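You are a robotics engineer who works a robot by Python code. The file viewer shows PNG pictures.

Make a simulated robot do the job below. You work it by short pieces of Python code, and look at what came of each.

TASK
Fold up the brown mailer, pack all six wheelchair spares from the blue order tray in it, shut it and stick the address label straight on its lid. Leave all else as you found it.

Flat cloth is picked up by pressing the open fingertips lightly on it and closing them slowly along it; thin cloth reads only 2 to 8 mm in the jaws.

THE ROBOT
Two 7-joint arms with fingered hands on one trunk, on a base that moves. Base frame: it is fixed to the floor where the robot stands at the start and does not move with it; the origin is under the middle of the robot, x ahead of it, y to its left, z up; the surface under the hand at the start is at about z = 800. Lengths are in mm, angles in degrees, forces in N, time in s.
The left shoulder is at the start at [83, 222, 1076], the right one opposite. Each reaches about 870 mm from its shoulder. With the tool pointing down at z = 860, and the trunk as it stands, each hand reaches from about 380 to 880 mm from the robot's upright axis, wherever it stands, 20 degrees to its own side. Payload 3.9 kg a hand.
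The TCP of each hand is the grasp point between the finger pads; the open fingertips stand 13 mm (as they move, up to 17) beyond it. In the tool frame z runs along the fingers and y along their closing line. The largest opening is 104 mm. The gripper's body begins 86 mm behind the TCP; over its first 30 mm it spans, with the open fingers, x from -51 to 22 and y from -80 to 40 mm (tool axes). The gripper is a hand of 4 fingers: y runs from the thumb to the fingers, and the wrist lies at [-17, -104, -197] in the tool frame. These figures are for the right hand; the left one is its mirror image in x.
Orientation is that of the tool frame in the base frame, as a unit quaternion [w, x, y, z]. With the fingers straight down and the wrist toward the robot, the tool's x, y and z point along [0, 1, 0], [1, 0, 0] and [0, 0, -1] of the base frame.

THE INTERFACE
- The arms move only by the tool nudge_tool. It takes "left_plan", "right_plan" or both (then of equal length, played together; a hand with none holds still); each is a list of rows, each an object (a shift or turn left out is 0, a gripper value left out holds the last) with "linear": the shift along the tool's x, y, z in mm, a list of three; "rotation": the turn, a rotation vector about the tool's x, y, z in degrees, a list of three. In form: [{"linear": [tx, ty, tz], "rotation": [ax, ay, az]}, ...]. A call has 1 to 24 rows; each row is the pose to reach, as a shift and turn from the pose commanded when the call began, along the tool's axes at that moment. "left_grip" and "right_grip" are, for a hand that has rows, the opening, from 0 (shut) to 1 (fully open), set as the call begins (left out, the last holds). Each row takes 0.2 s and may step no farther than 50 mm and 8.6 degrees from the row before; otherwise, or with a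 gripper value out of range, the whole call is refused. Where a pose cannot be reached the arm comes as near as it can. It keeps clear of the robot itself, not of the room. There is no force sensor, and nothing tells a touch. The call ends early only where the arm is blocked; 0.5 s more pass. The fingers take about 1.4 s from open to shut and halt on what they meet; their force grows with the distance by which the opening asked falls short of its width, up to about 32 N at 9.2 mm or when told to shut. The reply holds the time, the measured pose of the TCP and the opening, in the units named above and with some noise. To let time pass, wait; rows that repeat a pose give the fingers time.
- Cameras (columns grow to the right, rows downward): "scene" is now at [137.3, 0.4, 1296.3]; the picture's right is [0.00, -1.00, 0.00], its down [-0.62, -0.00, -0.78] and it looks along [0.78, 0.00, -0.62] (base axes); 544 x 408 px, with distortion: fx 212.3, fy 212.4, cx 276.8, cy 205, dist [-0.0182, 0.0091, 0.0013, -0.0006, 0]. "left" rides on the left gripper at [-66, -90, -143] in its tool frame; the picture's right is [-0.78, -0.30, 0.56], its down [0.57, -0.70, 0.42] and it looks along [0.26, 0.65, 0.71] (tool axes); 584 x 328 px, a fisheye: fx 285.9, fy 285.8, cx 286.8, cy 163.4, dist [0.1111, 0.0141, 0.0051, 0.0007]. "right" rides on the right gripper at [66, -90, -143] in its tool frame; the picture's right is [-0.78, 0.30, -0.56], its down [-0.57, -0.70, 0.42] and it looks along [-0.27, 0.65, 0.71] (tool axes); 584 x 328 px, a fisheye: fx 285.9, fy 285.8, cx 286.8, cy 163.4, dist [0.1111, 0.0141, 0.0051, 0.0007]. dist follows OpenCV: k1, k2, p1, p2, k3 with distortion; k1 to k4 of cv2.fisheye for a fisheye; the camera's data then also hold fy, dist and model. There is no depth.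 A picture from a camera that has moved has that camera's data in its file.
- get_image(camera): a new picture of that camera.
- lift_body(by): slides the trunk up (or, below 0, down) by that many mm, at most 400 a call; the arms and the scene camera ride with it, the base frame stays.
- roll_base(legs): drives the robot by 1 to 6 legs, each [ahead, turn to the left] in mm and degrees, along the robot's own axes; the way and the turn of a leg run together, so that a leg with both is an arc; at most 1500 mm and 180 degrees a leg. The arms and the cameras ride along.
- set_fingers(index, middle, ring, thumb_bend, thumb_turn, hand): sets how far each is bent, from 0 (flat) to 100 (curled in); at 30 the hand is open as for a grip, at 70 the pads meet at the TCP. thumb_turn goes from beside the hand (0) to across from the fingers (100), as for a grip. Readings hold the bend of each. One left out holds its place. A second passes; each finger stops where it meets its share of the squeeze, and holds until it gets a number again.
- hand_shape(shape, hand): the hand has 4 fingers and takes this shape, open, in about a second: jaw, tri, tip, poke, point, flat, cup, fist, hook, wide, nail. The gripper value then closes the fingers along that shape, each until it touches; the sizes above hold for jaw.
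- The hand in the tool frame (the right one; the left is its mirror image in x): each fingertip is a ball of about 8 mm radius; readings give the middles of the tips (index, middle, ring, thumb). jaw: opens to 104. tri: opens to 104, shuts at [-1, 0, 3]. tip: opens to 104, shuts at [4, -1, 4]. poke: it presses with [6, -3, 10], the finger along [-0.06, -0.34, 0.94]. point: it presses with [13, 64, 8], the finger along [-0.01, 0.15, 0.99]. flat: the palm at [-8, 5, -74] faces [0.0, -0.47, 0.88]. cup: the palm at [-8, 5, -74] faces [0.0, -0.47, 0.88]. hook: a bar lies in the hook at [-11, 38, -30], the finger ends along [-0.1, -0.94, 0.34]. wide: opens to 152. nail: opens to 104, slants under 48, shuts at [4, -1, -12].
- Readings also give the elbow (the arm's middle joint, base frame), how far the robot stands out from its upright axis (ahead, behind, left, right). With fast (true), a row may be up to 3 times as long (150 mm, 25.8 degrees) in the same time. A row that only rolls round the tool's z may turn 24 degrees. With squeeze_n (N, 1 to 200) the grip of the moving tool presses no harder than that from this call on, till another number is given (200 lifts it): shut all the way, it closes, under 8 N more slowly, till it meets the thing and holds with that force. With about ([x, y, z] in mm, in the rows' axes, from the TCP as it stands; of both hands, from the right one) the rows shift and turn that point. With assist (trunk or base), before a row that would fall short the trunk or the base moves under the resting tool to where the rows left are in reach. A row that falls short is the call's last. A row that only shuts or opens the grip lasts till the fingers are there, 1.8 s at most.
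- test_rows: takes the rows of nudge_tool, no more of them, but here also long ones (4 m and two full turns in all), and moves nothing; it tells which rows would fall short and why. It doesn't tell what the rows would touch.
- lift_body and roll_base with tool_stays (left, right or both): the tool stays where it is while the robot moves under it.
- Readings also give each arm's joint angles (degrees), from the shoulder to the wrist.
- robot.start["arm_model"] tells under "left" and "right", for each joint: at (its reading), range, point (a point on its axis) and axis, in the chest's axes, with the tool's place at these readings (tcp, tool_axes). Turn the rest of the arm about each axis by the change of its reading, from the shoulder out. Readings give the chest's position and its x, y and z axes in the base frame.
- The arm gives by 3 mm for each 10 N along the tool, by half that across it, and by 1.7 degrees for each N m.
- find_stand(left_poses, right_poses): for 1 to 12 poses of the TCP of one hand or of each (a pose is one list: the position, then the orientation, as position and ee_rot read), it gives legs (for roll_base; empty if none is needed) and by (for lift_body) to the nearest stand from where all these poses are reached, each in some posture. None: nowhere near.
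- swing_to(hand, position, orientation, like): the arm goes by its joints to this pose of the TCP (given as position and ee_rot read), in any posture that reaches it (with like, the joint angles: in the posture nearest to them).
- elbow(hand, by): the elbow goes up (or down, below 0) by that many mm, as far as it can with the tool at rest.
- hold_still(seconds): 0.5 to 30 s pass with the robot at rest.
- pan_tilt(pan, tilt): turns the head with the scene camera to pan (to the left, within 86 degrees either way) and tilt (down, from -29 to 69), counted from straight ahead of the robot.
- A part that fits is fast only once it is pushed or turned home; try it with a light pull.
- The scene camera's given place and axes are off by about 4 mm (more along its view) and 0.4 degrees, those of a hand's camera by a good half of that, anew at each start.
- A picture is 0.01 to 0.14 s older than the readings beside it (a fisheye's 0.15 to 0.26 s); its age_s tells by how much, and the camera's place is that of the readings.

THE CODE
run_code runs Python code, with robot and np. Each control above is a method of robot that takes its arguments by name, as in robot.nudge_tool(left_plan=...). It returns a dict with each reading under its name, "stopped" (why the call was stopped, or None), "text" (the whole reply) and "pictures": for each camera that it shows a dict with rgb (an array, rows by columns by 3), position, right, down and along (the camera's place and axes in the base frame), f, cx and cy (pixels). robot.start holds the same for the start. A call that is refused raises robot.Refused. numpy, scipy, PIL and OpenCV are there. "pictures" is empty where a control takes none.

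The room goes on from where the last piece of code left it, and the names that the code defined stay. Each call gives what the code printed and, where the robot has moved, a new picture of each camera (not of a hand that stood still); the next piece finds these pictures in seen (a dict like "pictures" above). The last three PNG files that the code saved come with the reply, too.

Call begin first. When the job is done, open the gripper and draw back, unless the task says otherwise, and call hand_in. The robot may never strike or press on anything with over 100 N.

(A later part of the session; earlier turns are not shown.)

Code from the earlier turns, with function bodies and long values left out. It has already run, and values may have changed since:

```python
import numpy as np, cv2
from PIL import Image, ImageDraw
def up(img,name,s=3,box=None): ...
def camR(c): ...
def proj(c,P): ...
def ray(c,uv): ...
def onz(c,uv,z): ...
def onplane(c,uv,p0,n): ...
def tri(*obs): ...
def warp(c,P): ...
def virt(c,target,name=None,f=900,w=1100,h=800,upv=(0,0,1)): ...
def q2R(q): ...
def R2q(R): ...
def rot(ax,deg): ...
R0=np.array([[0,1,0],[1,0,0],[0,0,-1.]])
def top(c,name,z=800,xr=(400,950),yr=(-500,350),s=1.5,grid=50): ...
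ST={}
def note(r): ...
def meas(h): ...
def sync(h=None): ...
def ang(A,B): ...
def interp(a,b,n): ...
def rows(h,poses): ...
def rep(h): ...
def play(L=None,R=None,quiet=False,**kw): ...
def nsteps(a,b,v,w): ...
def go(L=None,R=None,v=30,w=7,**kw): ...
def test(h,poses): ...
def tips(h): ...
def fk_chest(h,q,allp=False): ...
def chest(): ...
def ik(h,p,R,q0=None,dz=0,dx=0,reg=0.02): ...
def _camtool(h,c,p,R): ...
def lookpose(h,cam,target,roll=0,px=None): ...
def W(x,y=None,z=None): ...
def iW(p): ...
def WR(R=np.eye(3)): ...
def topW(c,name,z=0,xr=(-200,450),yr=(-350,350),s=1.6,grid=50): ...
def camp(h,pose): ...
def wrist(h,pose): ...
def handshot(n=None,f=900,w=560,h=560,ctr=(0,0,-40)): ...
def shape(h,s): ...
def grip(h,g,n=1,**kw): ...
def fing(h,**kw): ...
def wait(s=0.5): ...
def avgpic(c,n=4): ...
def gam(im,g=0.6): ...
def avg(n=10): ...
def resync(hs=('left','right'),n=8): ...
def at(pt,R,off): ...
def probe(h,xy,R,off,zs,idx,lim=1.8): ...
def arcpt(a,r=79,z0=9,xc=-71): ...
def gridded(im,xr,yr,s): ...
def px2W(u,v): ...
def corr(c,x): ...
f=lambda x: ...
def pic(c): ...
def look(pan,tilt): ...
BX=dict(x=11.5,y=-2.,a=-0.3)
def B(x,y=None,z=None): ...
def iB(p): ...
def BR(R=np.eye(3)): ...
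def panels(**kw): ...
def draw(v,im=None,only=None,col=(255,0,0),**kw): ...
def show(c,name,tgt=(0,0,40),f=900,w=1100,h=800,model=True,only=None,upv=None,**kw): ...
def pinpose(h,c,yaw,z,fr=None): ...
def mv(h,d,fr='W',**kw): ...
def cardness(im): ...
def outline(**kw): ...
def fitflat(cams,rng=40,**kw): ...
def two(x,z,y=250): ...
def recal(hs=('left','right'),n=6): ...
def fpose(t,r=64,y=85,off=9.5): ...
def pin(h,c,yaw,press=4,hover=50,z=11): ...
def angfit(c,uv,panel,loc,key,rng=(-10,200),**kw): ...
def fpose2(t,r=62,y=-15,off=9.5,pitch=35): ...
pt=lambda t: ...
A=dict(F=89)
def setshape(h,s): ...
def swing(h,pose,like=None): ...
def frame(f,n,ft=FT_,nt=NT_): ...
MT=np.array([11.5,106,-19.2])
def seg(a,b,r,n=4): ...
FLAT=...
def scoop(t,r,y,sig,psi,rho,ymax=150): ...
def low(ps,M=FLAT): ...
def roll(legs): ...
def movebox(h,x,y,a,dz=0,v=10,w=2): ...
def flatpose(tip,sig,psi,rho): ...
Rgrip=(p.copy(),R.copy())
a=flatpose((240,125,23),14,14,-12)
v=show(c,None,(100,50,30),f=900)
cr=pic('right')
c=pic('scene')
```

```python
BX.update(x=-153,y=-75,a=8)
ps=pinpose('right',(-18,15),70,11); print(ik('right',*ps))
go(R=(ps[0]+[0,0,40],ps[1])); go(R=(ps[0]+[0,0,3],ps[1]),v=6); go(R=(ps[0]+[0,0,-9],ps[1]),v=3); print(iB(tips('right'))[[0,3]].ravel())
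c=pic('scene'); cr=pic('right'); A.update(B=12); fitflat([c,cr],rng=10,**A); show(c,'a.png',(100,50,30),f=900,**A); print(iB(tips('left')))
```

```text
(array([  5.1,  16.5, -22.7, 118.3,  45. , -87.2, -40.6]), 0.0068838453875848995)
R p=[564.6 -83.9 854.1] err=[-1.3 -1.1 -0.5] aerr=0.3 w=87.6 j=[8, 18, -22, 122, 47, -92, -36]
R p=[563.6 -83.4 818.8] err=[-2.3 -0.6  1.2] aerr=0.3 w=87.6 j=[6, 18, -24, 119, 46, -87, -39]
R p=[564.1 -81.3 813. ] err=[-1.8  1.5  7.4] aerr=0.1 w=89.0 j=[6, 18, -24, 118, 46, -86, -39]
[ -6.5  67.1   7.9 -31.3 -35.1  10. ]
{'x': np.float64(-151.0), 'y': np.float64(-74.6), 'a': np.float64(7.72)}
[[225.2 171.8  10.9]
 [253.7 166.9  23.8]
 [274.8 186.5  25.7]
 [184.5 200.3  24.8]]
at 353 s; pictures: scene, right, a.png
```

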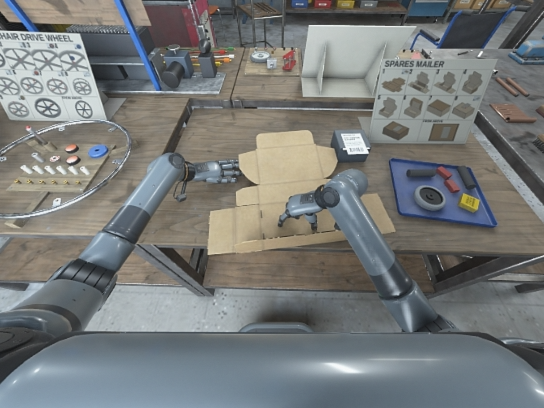

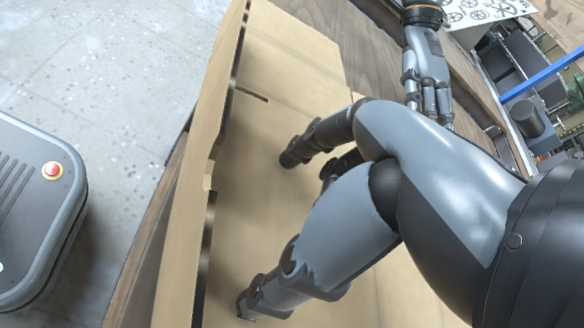

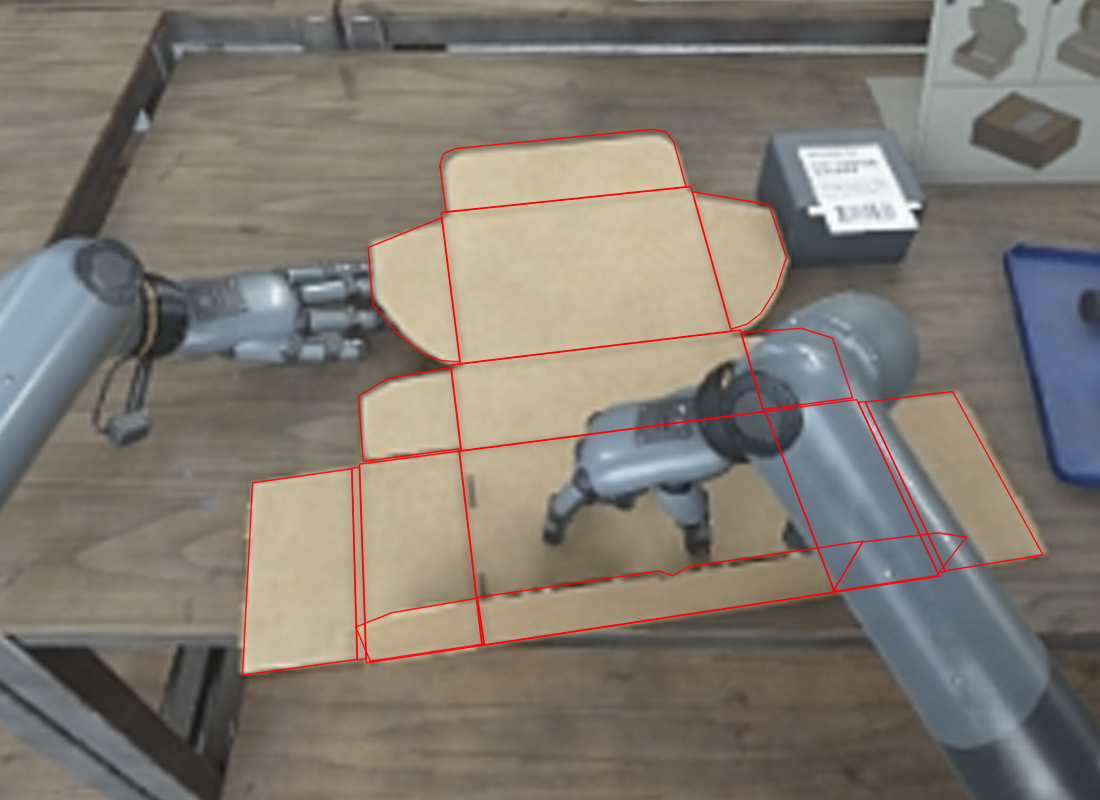

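```python
print(ST['left_fingertips'])
KEY=[(20,185,112,12,20,-10),(30,180,95,10,15,5),(45,165,70,6,10,40),(70,145,50,5,5,70),(100,135,40,5,0,85)]
q=None
for k in KEY:
    ps=scoop(*k); q,e=ik('left',*ps,q); print(k[0],q,round(e,1),'tip',iB(ps[0]+ps[1]@MT),'low',round(low(ps)),'wr',iW(wrist('left',ps)),'cam',iB(camp('left',ps)))
```

```text
[[-16.1, 90.0, -16.8], [11.2, 105.7, -20.1], [37.5, 93.9, -19.7], [-41.3, 56.3, -46.6]]
20 [ 29.9  28.6 -20.5  71.8  79.4 -52.9 -67.2] 0.0 tip [268.3 112.   31.5] low 14 wr [-21.4 297.7 133. ] cam [118.9 299.9  72.3]
30 [ 36.8  26.  -18.5  61.1  87.5 -63.3 -64.3] 0.0 tip [265.7  95.   44.4] low 33 wr [  8.1 298.1 136. ] cam [134.4 293.2  96.9]
45 [ 51.2  19.7 -13.5  33.1  97.4 -82.1 -51.2] 0.0 tip [255.4  70.   62.5] low 36 wr [ 43.6 293.2 122.2] cam [162.6 281.4 139.9]
70 [ 37.4  24.9 -14.5  63.6 109.7 -88.4 -10.6] 0.0 tip [187.   50.  118.6] low 85 wr [ 12.1 272.7 152.7] cam [147.  271.2 212.2]
100 [ 20.5  30.3 -15.7  92.5 117.4 -85.   11.1] 0.0 tip [ 73.4  40.  138.1] low 103 wr [-74.2 249.1 160.2] cam [ 72.7 263.6 234.5]
at 353 s; pictures: none, as the robot has not moved
```

```python
def keypath(KEY,step=4):
    K=np.array(KEY,float); ts=np.linspace(K[0,0],K[-1,0],int(abs(K[-1,0]-K[0,0])/step)+1)
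    return [scoop(*[np.interp(t,K[:,0],K[:,j]) for j in range(K.shape[1])]) for t in ts]
go(L=scoop(*KEY[0]),v=7,w=3)
go(L=keypath(KEY[:3],3)[1:],v=20,w=7)
c=pic('scene'); fitflat([c],rng=0,**dict(A,B=45)); show(c,'a.png',(100,50,60),f=800,**dict(A,B=45)); print(iB(tips('left')),iB(tips('right'))[[0,3]].ravel())
```

```text
L p=[737.5 180.1 780. ] err=[1.3 0.  1.5] aerr=0.3 w=0.0 j=[30, 29, -21, 72, 79, -53, -67]
L p=[709.4 109.9 825.4] err=[ 0.4 -0.4  0.9] aerr=0.4 w=0.0 j=[50, 20, -15, 35, 98, -81, -50]
{'x': np.float64(-151.2), 'y': np.float64(-75.9), 'a': np.float64(7.3)}
[[232.3  77.9  82.8]
 [256.1  73.2  64.2]
 [269.5  88.6  43.2]
 [204.7 118.3 102.2]] [ -8.6  64.    9.5 -31.2 -34.5  10.2]
at 358 s; pictures: scene, left, a.png
```

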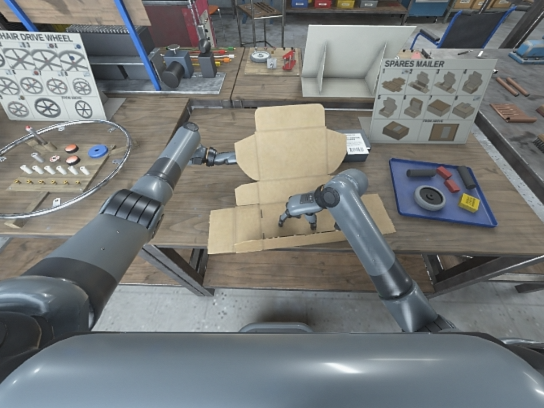

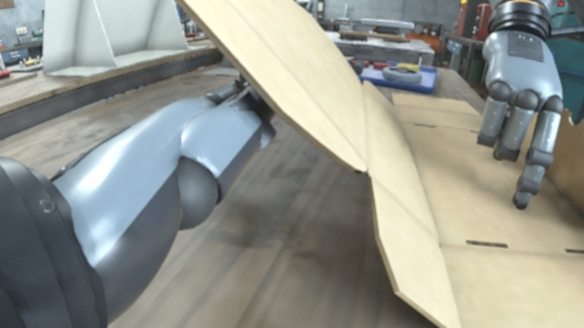

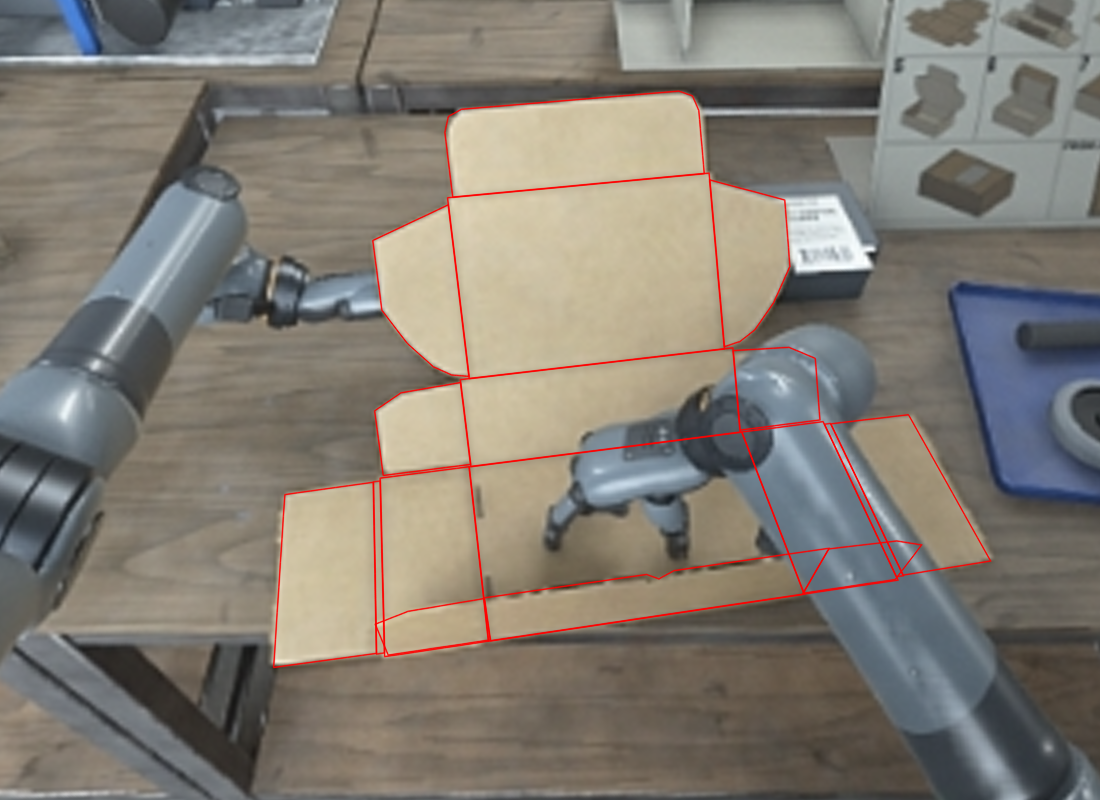

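```python
KEY=[(45,165,70,6,10,40),(62,135,55,8,5,62),(80,105,40,10,0,80)]
for k in KEY:
    ps=scoop(*k); q,e=ik('left',*ps); print(k[0],q,round(e,1),'tip',iB(ps[0]+ps[1]@MT),'low',round(low(ps)),'wr',iW(wrist('left',ps)))
go(L=keypath(KEY,3)[1:],v=20,w=7)
cl=pic('left'); c=pic('scene'); show(cl,'a.png',(70,100,110),f=450,**dict(A,B=75,LID=10),only=['B','LID','base','EBL']); show(c,'b.png',(50,30,90),f=700,**dict(A,B=75,LID=10)); print(iB(wrist('right',meas('right'))))
```

```text
45 [ 53.   19.4 -14.6  30.2  98.4 -82.2 -52.5] 0.0 tip [255.4  70.   62.5] low 36 wr [ 46.1 290.5 122.2]
62 [ 44.2  22.8 -16.3  50.8 104.5 -89.1 -22.8] 0.0 tip [208.8  55.   88. ] low 56 wr [ 34.2 274.6 142.2]
80 [ 33.6  28.3 -20.5  72.6 113.8 -88.3   1.4] 0.0 tip [134.3  40.   99.9] low 66 wr [-11.2 251.3 149.5]
L p=[601.7  42.4 913.5] err=[-0.4 -0.   0.4] aerr=0.3 w=0.0 j=[33, 26, -18, 73, 111, -90, 2]
[-33.5 -91.3 209.5]
at 361 s; pictures: scene, left, a.png, b.png
```

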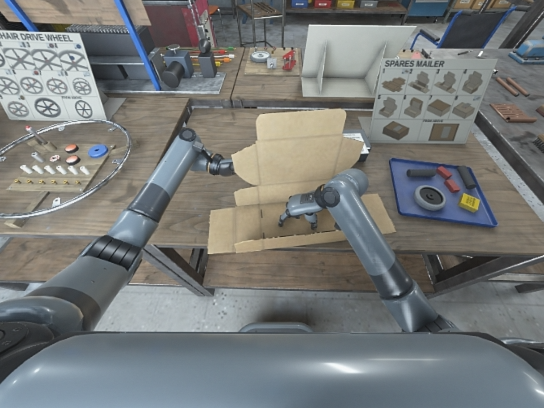

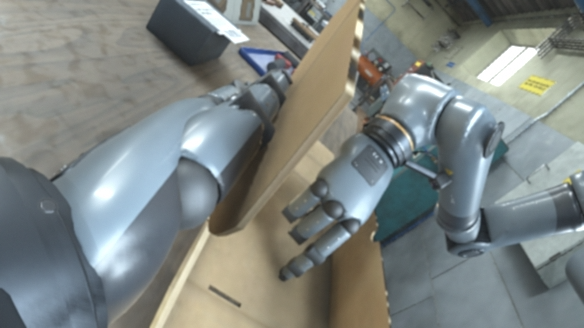

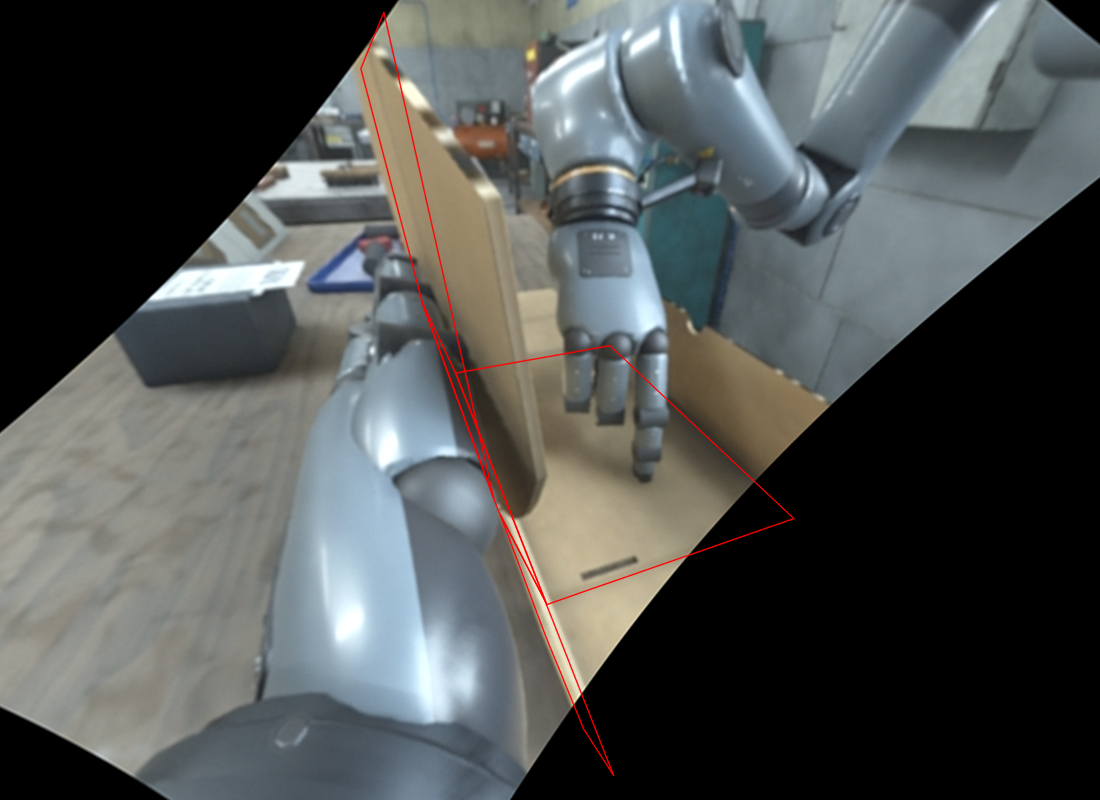

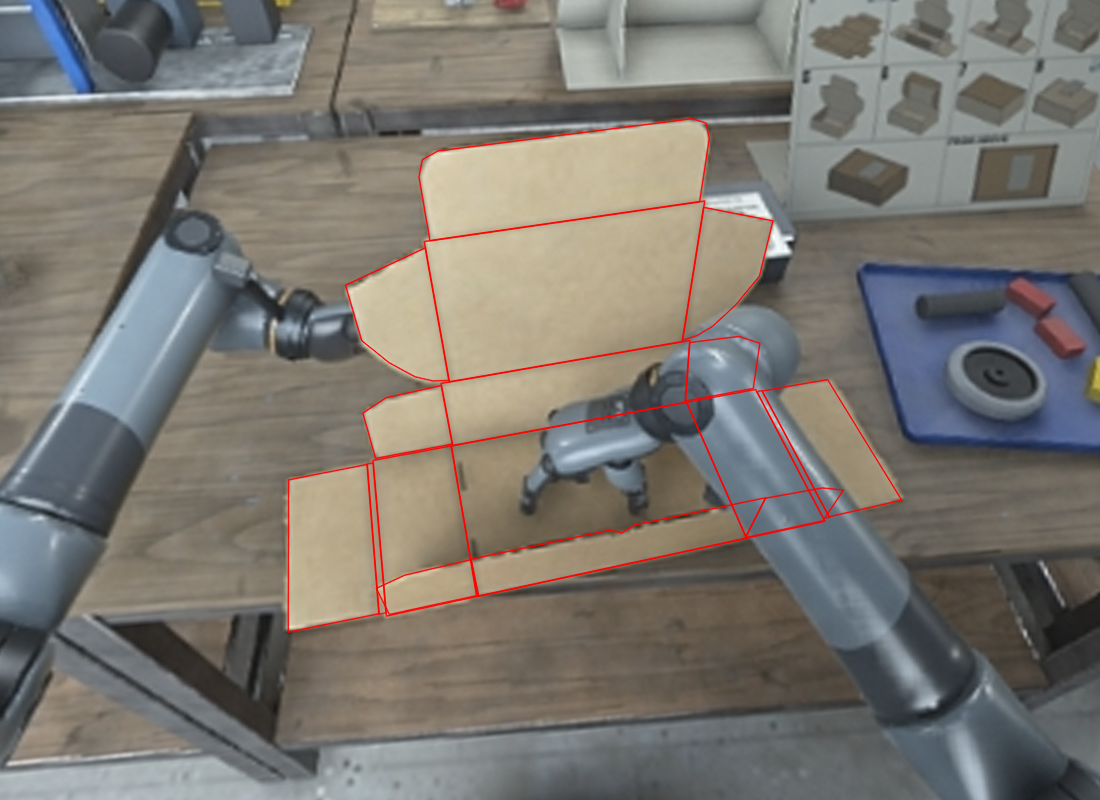

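```python
KEY=[(80,105,40,10,0,80),(100,95,40,10,-3,78)]
go(L=keypath(KEY,3)[1:],v=20,w=7)
cl=pic('left'); va=show(cl,None,(70,100,110),f=450,w=800,**dict(A,B=96,LID=10),only=['B','LID','base','EBL'])
KEY=[(100,95,40,10,-3,78),(80,100,50,10,0,85),(50,130,70,10,0,100)]
for k in KEY[-1:]:
    ps=scoop(*k); q,e=ik('left',*ps); print(k[0],q,round(e,1),'tip',iB(ps[0]+ps[1]@MT),'low',round(low(ps)),'wr',iW(wrist('left',ps)))
go(L=keypath(KEY[:2],4)[1:],v=20,w=7)
Image.fromarray(va['im']).save('a.png')
```

```text
L p=[557.2  29.7 911.5] err=[ 0.5 -0.6  1.6] aerr=0.4 w=0.0 j=[26, 29, -18, 85, 111, -89, 4]
50 [  56.5   15.2    6.1   20.6   91.  -105.7   -1.8] 8.0 tip [202.8  70.   70.9] low 38 wr [ 50.6 292.2 104.8]
L p=[556.9  30.2 910.8] err=[ 0.2 -0.1  0.9] aerr=0.3 w=0.0 j=[26, 29, -19, 85, 112, -89, 3]
at 365 s; pictures: scene, left, a.png
```

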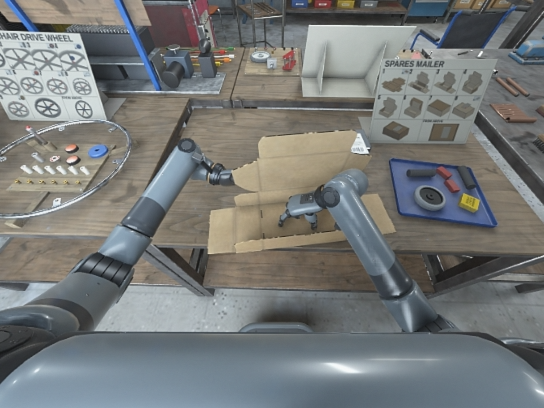

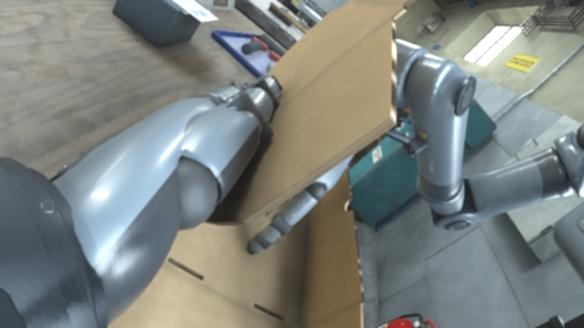

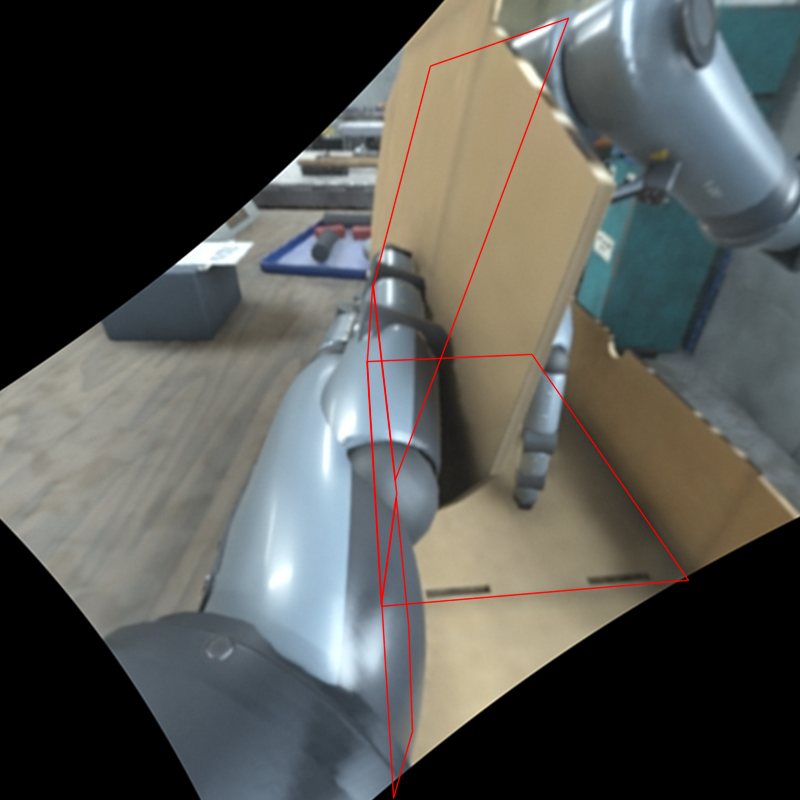

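```python
def keypath(KEY,step=4,fn=None):
    K=np.array(KEY,float); out=[]
    for a,b in zip(K[:-1],K[1:]):
        n=max(1,int(np.ceil(abs(b[0]-a[0])/step)))
        out+=[(fn or scoop)(*(a+(b-a)*i/n)) for i in range(1,n+1)]
    return out
KEY=[(100,95,40,10,-3,78),(80,100,50,10,0,85),(52,130,90,14,6,95)]
for k in KEY[-1:]:
    ps=scoop(*k); q,e=ik('left',*ps); print(k[0],q,round(e,1),'tip',iB(ps[0]+ps[1]@MT),'low',round(low(ps)),'wr',iW(wrist('left',ps)))
go(L=keypath(KEY,4),v=20,w=7)
mv('right',(0,0,100),v=15)
cl=pic('left'); va=show(cl,'a.png',(110,100,90),f=450,w=800,**dict(A,B=58,LID=0),only=['B','LID','base','EBL'])
c=pic('scene'); fitflat([c],rng=0,**dict(A,B=58)); show(c,'b.png',(50,30,90),f=700,**dict(A,B=58,LID=0));
```

```text
52 [ 42.2  25.9 -15.5  50.2 112.7 -93.2   8. ] 0.0 tip [204.2  90.   72. ] low 39 wr [ 22.7 308.1 128.5]
L p=[651.4  98.4 907.6] err=[ 1.  -0.6 -1.2] aerr=0.2 w=0.0 j=[42, 26, -15, 50, 112, -93, 8]
R p=[566.  -83.  905.3] err=[ 0.1 -0.2 -0.3] aerr=0.3 w=89.0 j=[12, 18, -19, 127, 50, -98, -30]
{'x': np.float64(-151.1), 'y': np.float64(-74.5), 'a': np.float64(7.41)}
at 370 s; pictures: scene, right, left, a.png, b.png
```

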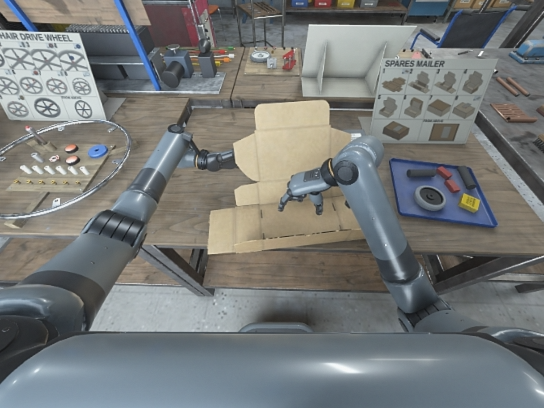

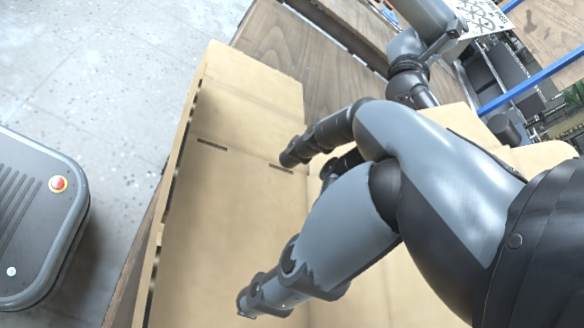

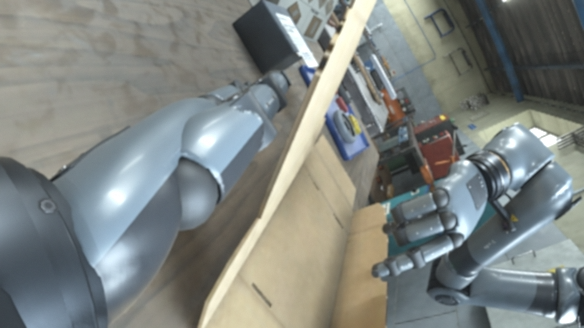

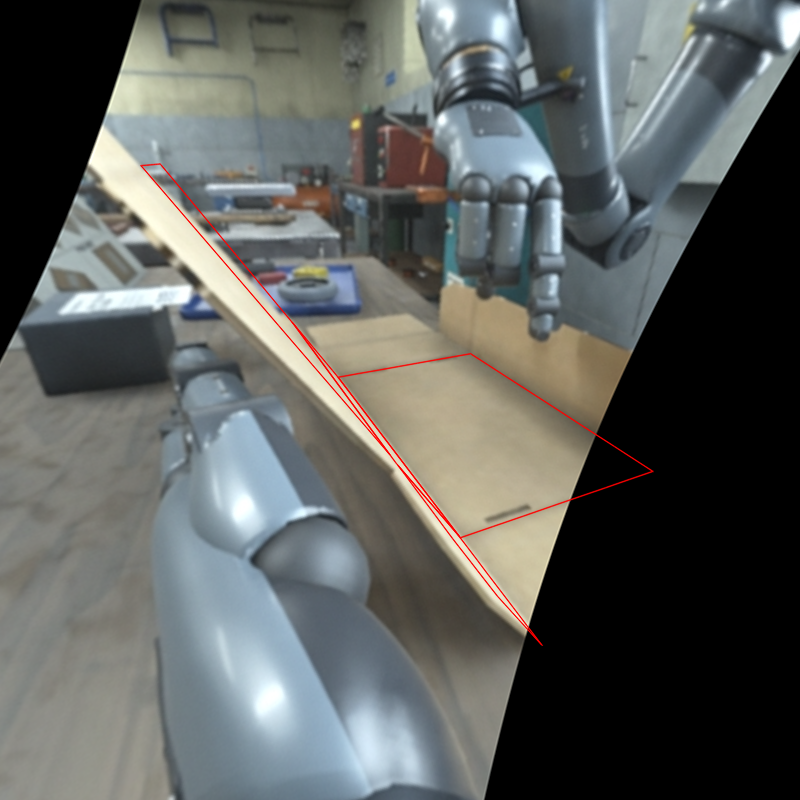

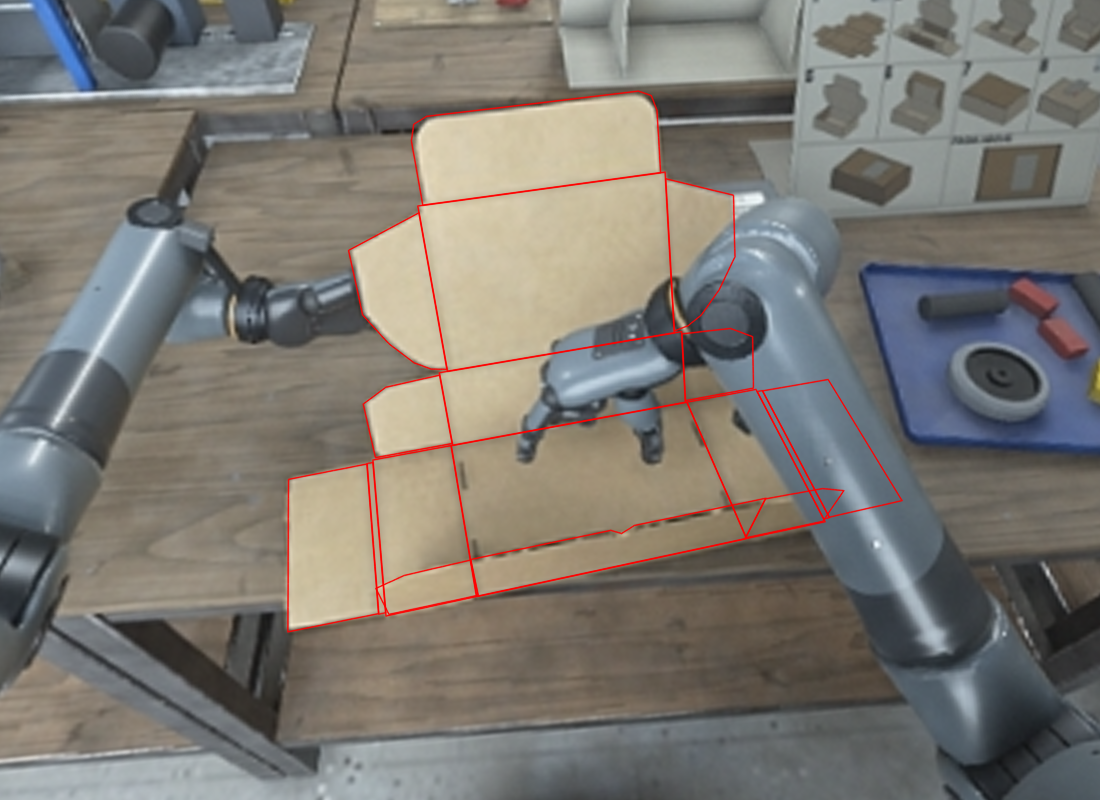

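```python
A.update(B=55,LID=-2)
go(L=scoop(45,130,170,16,8,100),v=15)
roll([[-55,0]])
fing('left',ring=32); wait(1); print(ST['left_bend'],ST['left_fingertips'])
RT=np.array(ST['left_fingertips'][2])
FLAT2=np.array(list(FLAT[:8])+seg(RT,(34,50,-40),8.5,3)+seg((34,50,-40),(33,25,-78),8.5,3)+list(FLAT[12:]))
def bpush(t,r=66,y=55,sig=14,psi=-4):
    a=np.radians(t); u=np.array([np.cos(a),0,np.sin(a)]); n=np.array([-np.sin(a),0,np.cos(a)])
    rho=np.clip(180-t,62,112)
    R=rot('z',psi)@rot('x',sig)@rot('y',rho)@frame((0,-1,0),(0,0,-1))
    C=np.array([82,0,2.5]); ps=at(B(C+r*u+[0,y,0]-10*n),BR(R),RT)
    return ps
def fback(t,r=60,yc=50,pitch=55):
    T=np.array(ST['right_fingertips']); d=T[0]-T[3]; d/=np.linalg.norm(d)
    Rr=rot('y',-pitch)@rot('z',90)@R0; w=Rr@d; ax=np.cross(w,[0,1,0]); Rr=rot(ax,np.degrees(np.arcsin(np.linalg.norm(ax))))@Rr
    a=np.radians(t); p=np.array([-82-r*np.cos(a)-10*np.sin(a),yc,2+r*np.sin(a)-10*np.cos(a)])
    return at(B(p),BR(Rr),(T[0]+T[3])/2)
q=None
for t in (50,58,75,96,115,135):
    ps=bpush(t); q,e=ik('left',*ps,q); a=np.radians(t); n=np.array([-np.sin(a),0,np.cos(a)])
    S=iB(ps[0]+FLAT2[:,:3]@ps[1].T); g=-((S-[82,0,2.5])@n+FLAT2[:,3]); m=S[:,1]<205
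    print(t,q,round(e,1),'low',round(low(ps,FLAT2)),'wr',iW(wrist('left',ps)),'gaps',np.sort(g[m])[:5],np.argsort(g[m])[:5])
q=None
for t in (80,90,130):
    ps=fback(t); q,e=ik('right',*ps,q); print(t,q,round(e,1),iW(wrist('right',ps)),iB(camp('right',ps)))
```

```text
L p=[635.7 174.2 899.3] err=[1.7 0.1 0.5] aerr=0.2 w=0.0 j=[44, 30, -12, 40, 112, -100, 7]
None [  64.5 -131.6   12.7] [-666.8   -1.2 -800. ]
L p=[584.  161.4 897.2] err=[ 1.7 -1.1 -1.6] aerr=0.2 w=0.0 j=[44, 30, -12, 40, 112, -100, 7]
R p=[512.5 -95.4 904.4] err=[-2.5 -0.6 -1.2] aerr=0.4 w=89.0 j=[12, 18, -19, 127, 50, -98, -30]
[0.0, 0.0, 32.0, 73.0, 0.0] [[-17.6, 96.2, -24.8], [10.9, 106.2, -20.1], [35.2, 58.0, -0.7], [-42.2, 55.4, -46.1]]
50 [ 58.3  11.5   4.4  20.5  90.1 -97.8  11.9] 38.2 low 35 wr [ 45.3 237.9  89.6] gaps [-0.1  0.6  1.4  1.5  2.1] [18 19 20  8 21]
58 [ 58.6  11.3   5.   20.5  89.8 -99.   12.1] 32.1 low 41 wr [ 38.8 237.   96.1] gaps [ 1.5 14.1 14.3 14.4 14.6] [ 8 18 19 20 21]
75 [  59.7   11.     3.2   20.5   89.9 -101.7    5.9] 16.4 low 55 wr [ 23.6 232.4 117. ] gaps [ 1.5 16.4 31.3 31.3 33.7] [ 8  9 11 10 21]
96 [  48.1   10.    -0.2   46.1   87.5 -103.7   -1.1] 0.0 low 61 wr [ -3.6 221.4 153.4] gaps [ 1.5 17.5 32.  33.6 33.6] [ 8  9  0 10 11]
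115 [  36.8   10.1   -3.7   68.4   83.6 -102.1   -8.8] 0.0 low 58 wr [-38.3 211.5 175.8] gaps [ 1.5 18.3 30.  35.2 35.2] [ 8  9  0 10 11]
135 [  31.4    9.8   -4.9   75.7   82.3 -101.4   -9.6] 0.0 low 48 wr [-61.7 207.8 169. ] gaps [ 1.5 18.6 35.6 35.6 38.7] [ 8  9 11 10  4]
80 [-22.8  30.7 -38.5 139.7  19.6 -36.5 -73.7] 0.0 [-399.5 -166.6  182.8] [-261.8  -34.9   86.7]
90 [-20.6  30.1 -38.  138.8  20.4 -37.5 -73.1] 0.0 [-389.3 -165.3  185.5] [-251.6  -34.9   89.4]
130 [-12.9  28.1 -36.7 132.3  24.1 -38.2 -72.4] 0.0 [-348.7 -160.   177.9] [-210.7  -34.9   81.7]
at 376 s; pictures: scene, right, left
```

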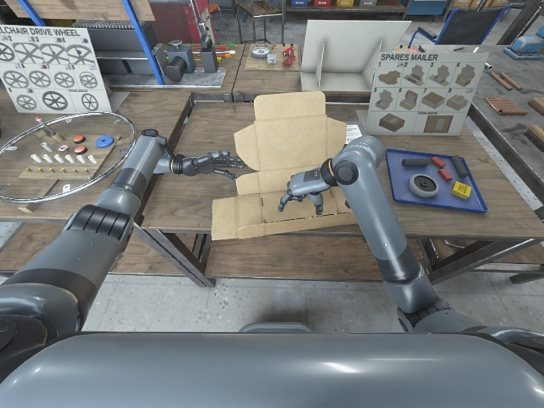

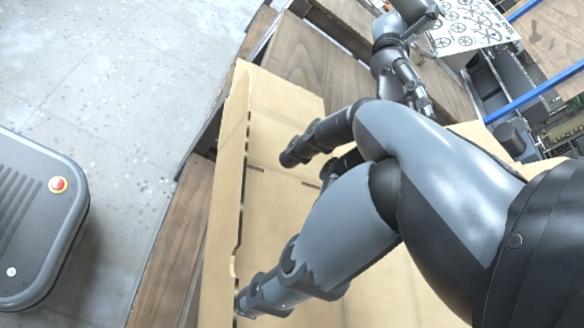

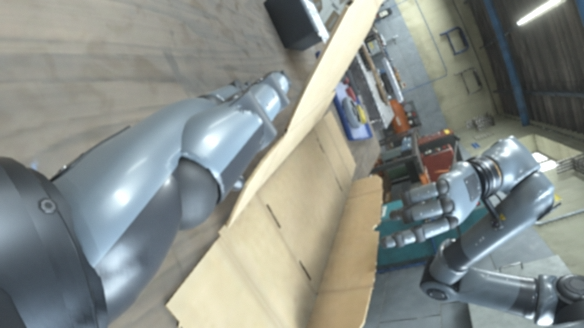

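```python
def bp(t): return bpush(t,66,70,np.interp(t,[50,90],[21,14]),np.interp(t,[50,96],[8,-4]))
for dz,dx in [(0,20),(-40,20),(-60,0)]:
  q=None; print(dz,dx)
  for t in (48,58,75,96):
    ps=bp(t); q,e=ik('left',*ps,q,dz=dz,dx=dx); a=np.radians(t); n=np.array([-np.sin(a),0,np.cos(a)])
    S=iB(ps[0]+FLAT2[:,:3]@ps[1].T); g=-((S-[82,0,2.5])@n+FLAT2[:,3]); m=S[:,1]<195
    print(t,q,round(e,1),'low',round(low(ps,FLAT2)),'wr',iW(wrist('left',ps)),'gaps',np.sort(g[m])[:3],np.argsort(g[m])[:3])
  q=None
  for t in (80,130):
    ps=fback(t,yc=60,pitch=62); q,e=ik('right',*ps,q,dz=dz,dx=dx); print(t,q,round(e,1),iW(wrist('right',ps)),iB(camp('right',ps)))
```

```text
0 20
48 [ 44.5  20.6 -17.3  46.9 110.1 -85.6  25.4] 0.0 low 31 wr [ -4.9 256.1 116.3] gaps [-29.9 -26.8 -23.7] [21 20 19]
58 [ 44.4  20.7 -16.9  47.4 111.1 -87.7  24.9] 0.0 low 40 wr [ -4.5 255.6 119. ] gaps [-9.7 -6.5 -3.3] [21 20 19]
75 [ 44.9  20.7 -17.1  48.2 111.4 -92.5  17.8] 0.0 low 55 wr [ -1.  250.6 127.6] gaps [ 1.5 15.  20.9] [ 8  9 21]
96 [ 42.4  22.3 -19.   58.1 108.3 -95.5   2. ] 0.0 low 61 wr [ -5.5 236.3 153.4] gaps [ 1.5 17.5 32. ] [8 9 0]
80 [-28.9  31.6 -42.7 139.3  12.4 -25.3 -77.5] 0.0 [-414.6 -158.4  162.9] [-264.   -24.9   67.1]
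130 [-18.9  28.7 -40.8 132.8  16.7 -28.  -75.5] 0.0 [-363.8 -151.8  158. ] [-212.8  -24.9   62.1]
-40 20
48 [ 42.2  23.7 -17.1  57.6 111.3 -84.2  33.1] 0.0 low 31 wr [ -4.9 256.1 116.3] gaps [-29.9 -26.8 -23.7] [21 20 19]
58 [ 42.2  23.8 -16.7  57.9 112.5 -86.3  32.5] 0.0 low 40 wr [ -4.5 255.6 119. ] gaps [-9.7 -6.5 -3.3] [21 20 19]
75 [ 43.   23.6 -16.5  58.1 113.2 -91.3  25.2] 0.0 low 55 wr [ -1.  250.6 127.6] gaps [ 1.5 15.  20.9] [ 8  9 21]
96 [ 41.9  24.7 -17.9  65.4 110.3 -95.3   8.5] 0.0 low 61 wr [ -5.5 236.3 153.4] gaps [ 1.5 17.5 32. ] [8 9 0]
80 [-24.2  38.  -45.3 144.    2.1 -27.9 -61.5] 0.0 [-414.6 -158.4  162.9] [-264.   -24.9   67.1]
130 [-13.6  35.7 -43.4 137.4   8.  -30.1 -59.7] 0.0 [-363.8 -151.8  158. ] [-212.8  -24.9   62.1]
-60 0
48 [ 47.6  23.  -16.6  51.4 111.3 -85.8  32.7] 0.0 low 31 wr [ -4.9 256.1 116.3] gaps [-29.9 -26.8 -23.7] [21 20 19]
58 [ 47.6  23.  -16.1  51.7 112.5 -87.9  32.2] 0.0 low 40 wr [ -4.5 255.6 119. ] gaps [-9.7 -6.5 -3.3] [21 20 19]
75 [ 48.4  22.8 -15.9  51.7 113.1 -93.   24.8] 0.0 low 55 wr [ -1.  250.6 127.6] gaps [ 1.5 15.  20.9] [ 8  9 21]
96 [ 47.   23.9 -17.3  59.6 110.3 -96.9   8.3] 0.0 low 61 wr [ -5.5 236.3 153.4] gaps [ 1.5 17.5 32. ] [8 9 0]
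80 [-15.6  43.  -45.9 144.   -0.8 -29.9 -49.5] 0.0 [-414.6 -158.4  162.9] [-264.   -24.9   67.1]
130 [ -5.2  41.1 -44.7 136.9   5.8 -30.7 -48.3] 0.0 [-363.8 -151.8  158. ] [-212.8  -24.9   62.1]
at 376 s; pictures: none, as the robot has not moved
```

```python
def bpush(t,r=66,y=55,sig=14,psi=-4):
    a=np.radians(t); u=np.array([np.cos(a),0,np.sin(a)]); n=np.array([-np.sin(a),0,np.cos(a)])
    rho=np.clip(180-t,62,128)
    R=rot('z',psi)@rot('x',sig)@rot('y',rho)@frame((0,-1,0),(0,0,-1))
    return at(B(np.array([82,0,2.5])+r*u+[0,y,0]-10*n),BR(R),RT)
mv('left',(0,30,0),quiet=True)
a=fback(80,yc=60,pitch=62)
go(R=(a[0]+[0,0,90]+BR()@[-10,0,0],a[1]))
roll([[22,0]]); recal()
c=pic('scene'); fitflat([c],rng=0,**A)
a=fback(80,yc=60,pitch=62); go(R=[(a[0]+[0,0,50]+BR()@[-10,0,0],a[1]),a],v=15); print(iB(tips('right')))
b=bp(50); 
S=iB(b[0]+FLAT2[:,:3]@b[1].T); n=np.array([-np.sin(np.radians(55)),0,np.cos(np.radians(55))]); g=-((S-[82,0,2.5])@n+FLAT2[:,3]); print(np.sort(g[S[:,1]<195])[:4],low(b,FLAT2))
go(L=(b[0]+BR()@[12,120,0],b[1]),v=15); go(L=b,v=10); print(iB(tips('left')))
show(pic('scene'),'a.png',(50,30,90),f=700,**A); show(pic('left'),'b.png',(110,100,90),f=450,w=800,**A,only=['B','LID','base','EBL','F']);
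```

```text
R p=[453.9 -71.  957.5] err=[-3.3  1.9  1.1] aerr=0.3 w=89.0 j=[68, 77, -115, 143, -52, -42, 51]
None [  86.  -127.1   12.8] [-644.8   -1.5 -800. ]
L p=[596.5 196.2 898.2] err=[-0.2 -0.9 -0.6] aerr=0.2 w=37.1 j=[49, 31, -12, 28, 111, -105, 1]
R p=[475.3 -68.  959.6] err=[-3.3 -0.3  3.2] aerr=0.4 w=89.0 j=[68, 77, -115, 143, -52, -42, 51]
recal left [-0.2 -2.  -0.8] [0.5 0.4 0.3] 0.24
recal right [-4.4 -0.1  1.3] [0.5 0.6 0.5] 0.43
{'x': np.float64(-154.5), 'y': np.float64(-77.8), 'a': np.float64(8.69)}
R p=[463.6 -77.2 866.2] err=[ 0.  -1.2 -0.2] aerr=0.4 w=89.0 j=[64, 66, -123, 129, -67, -48, 62]
[[-102.3  111.4   59.3]
 [-138.9   53.7   96.8]
 [-136.9   47.7  117.1]
 [-103.     6.5   59. ]]
[ 5.7  7.2 11.6 17.1] 20.93410688291408
L p=[630.7 160.4 906.9] err=[ 0.6  0.9 -0.7] aerr=0.4 w=37.1 j=[40, 30, -12, 42, 118, -94, 34]
L p=[663.8  43.2 908.1] err=[ 1.3 -0.2  0.5] aerr=0.2 w=37.1 j=[38, 21, -15, 53, 114, -81, 40]
[[200.5  53.4  55.7]
 [184.3  49.   30.2]
 [132.6  69.7  49. ]
 [208.7  90.9  89.5]]
at 393 s; pictures: scene, right, left, a.png, b.png
```

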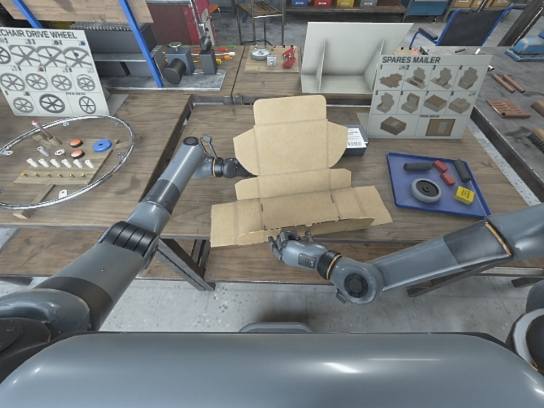

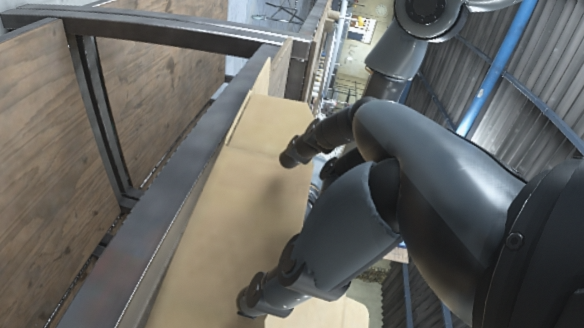

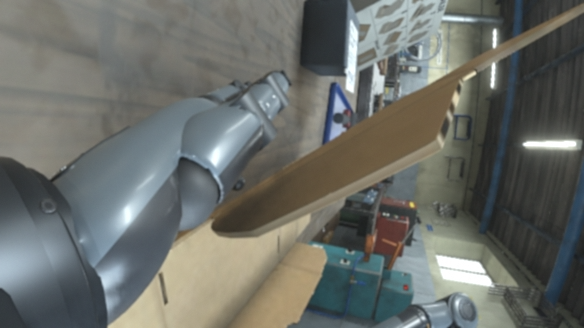

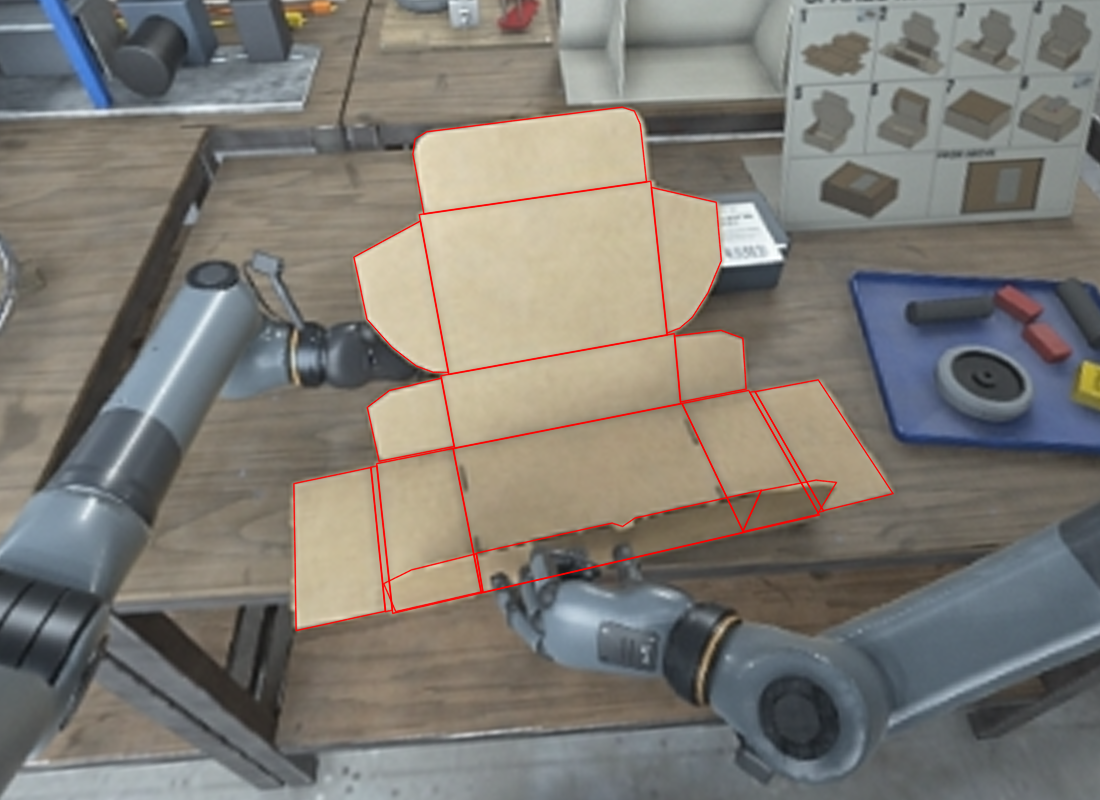

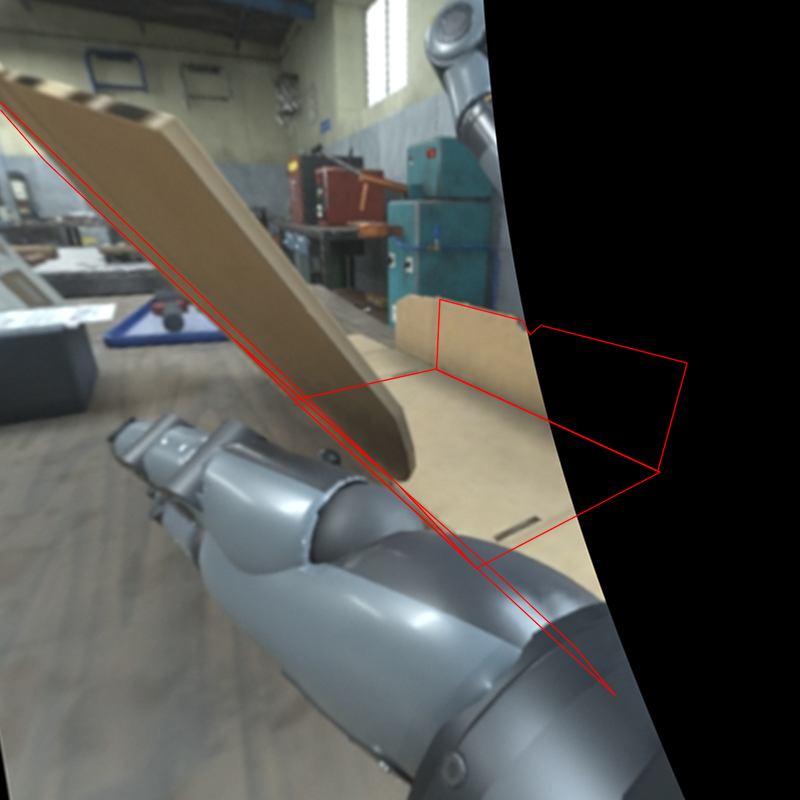

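```python
fb=lambda t: fback(t,yc=62,pitch=62)
go(L=bp(54),R=fb(88),v=6)
n=14
play(L=[bp(t) for t in np.linspace(54,96,n+1)[1:]],R=[fb(t) for t in np.linspace(88,120,n+1)[1:]])
print(iB(tips('left')[2]),iB(tips('right'))[[0,3]].ravel(),ST['left_fingertips'][2])
k=dict(A,B=96,F=120,LID=0); c=pic('scene'); fitflat([c],rng=0,**k)
show(c,'a.png',(50,30,90),f=700,**k); show(pic('left'),'b.png',(50,100,60),f=450,w=800,**k,only=['B','LID','base','EBL','F']);
```

```text
L p=[658.4  44.5 910.4] err=[ 0.2  2.1 -0.2] aerr=0.2 w=37.1 j=[39, 21, -15, 52, 113, -83, 38]
R p=[471.3 -70.  867.8] err=[ 0.8  1.2 -0.8] aerr=0.3 w=89.0 j=[65, 66, -122, 128, -65, -48, 62]
L p=[592.1  32.7 912.1] err=[1.3 2.7 0. ] aerr=0.3 w=37.1 j=[40, 24, -19, 63, 109, -93, 4]
R p=[502.5 -57.8 866.4] err=[0.9 1.2 0.4] aerr=0.3 w=86.3 j=[67, 64, -120, 124, -64, -44, 66]
[82.8 72.8 69.6] [-60.2 116.1  59.  -61.2   9.8  60.3] [34.5, 55.3, 3.1]
{'x': np.float64(-154.4), 'y': np.float64(-76.5), 'a': np.float64(9.36)}
at 398 s; pictures: scene, right, left, a.png, b.png
```

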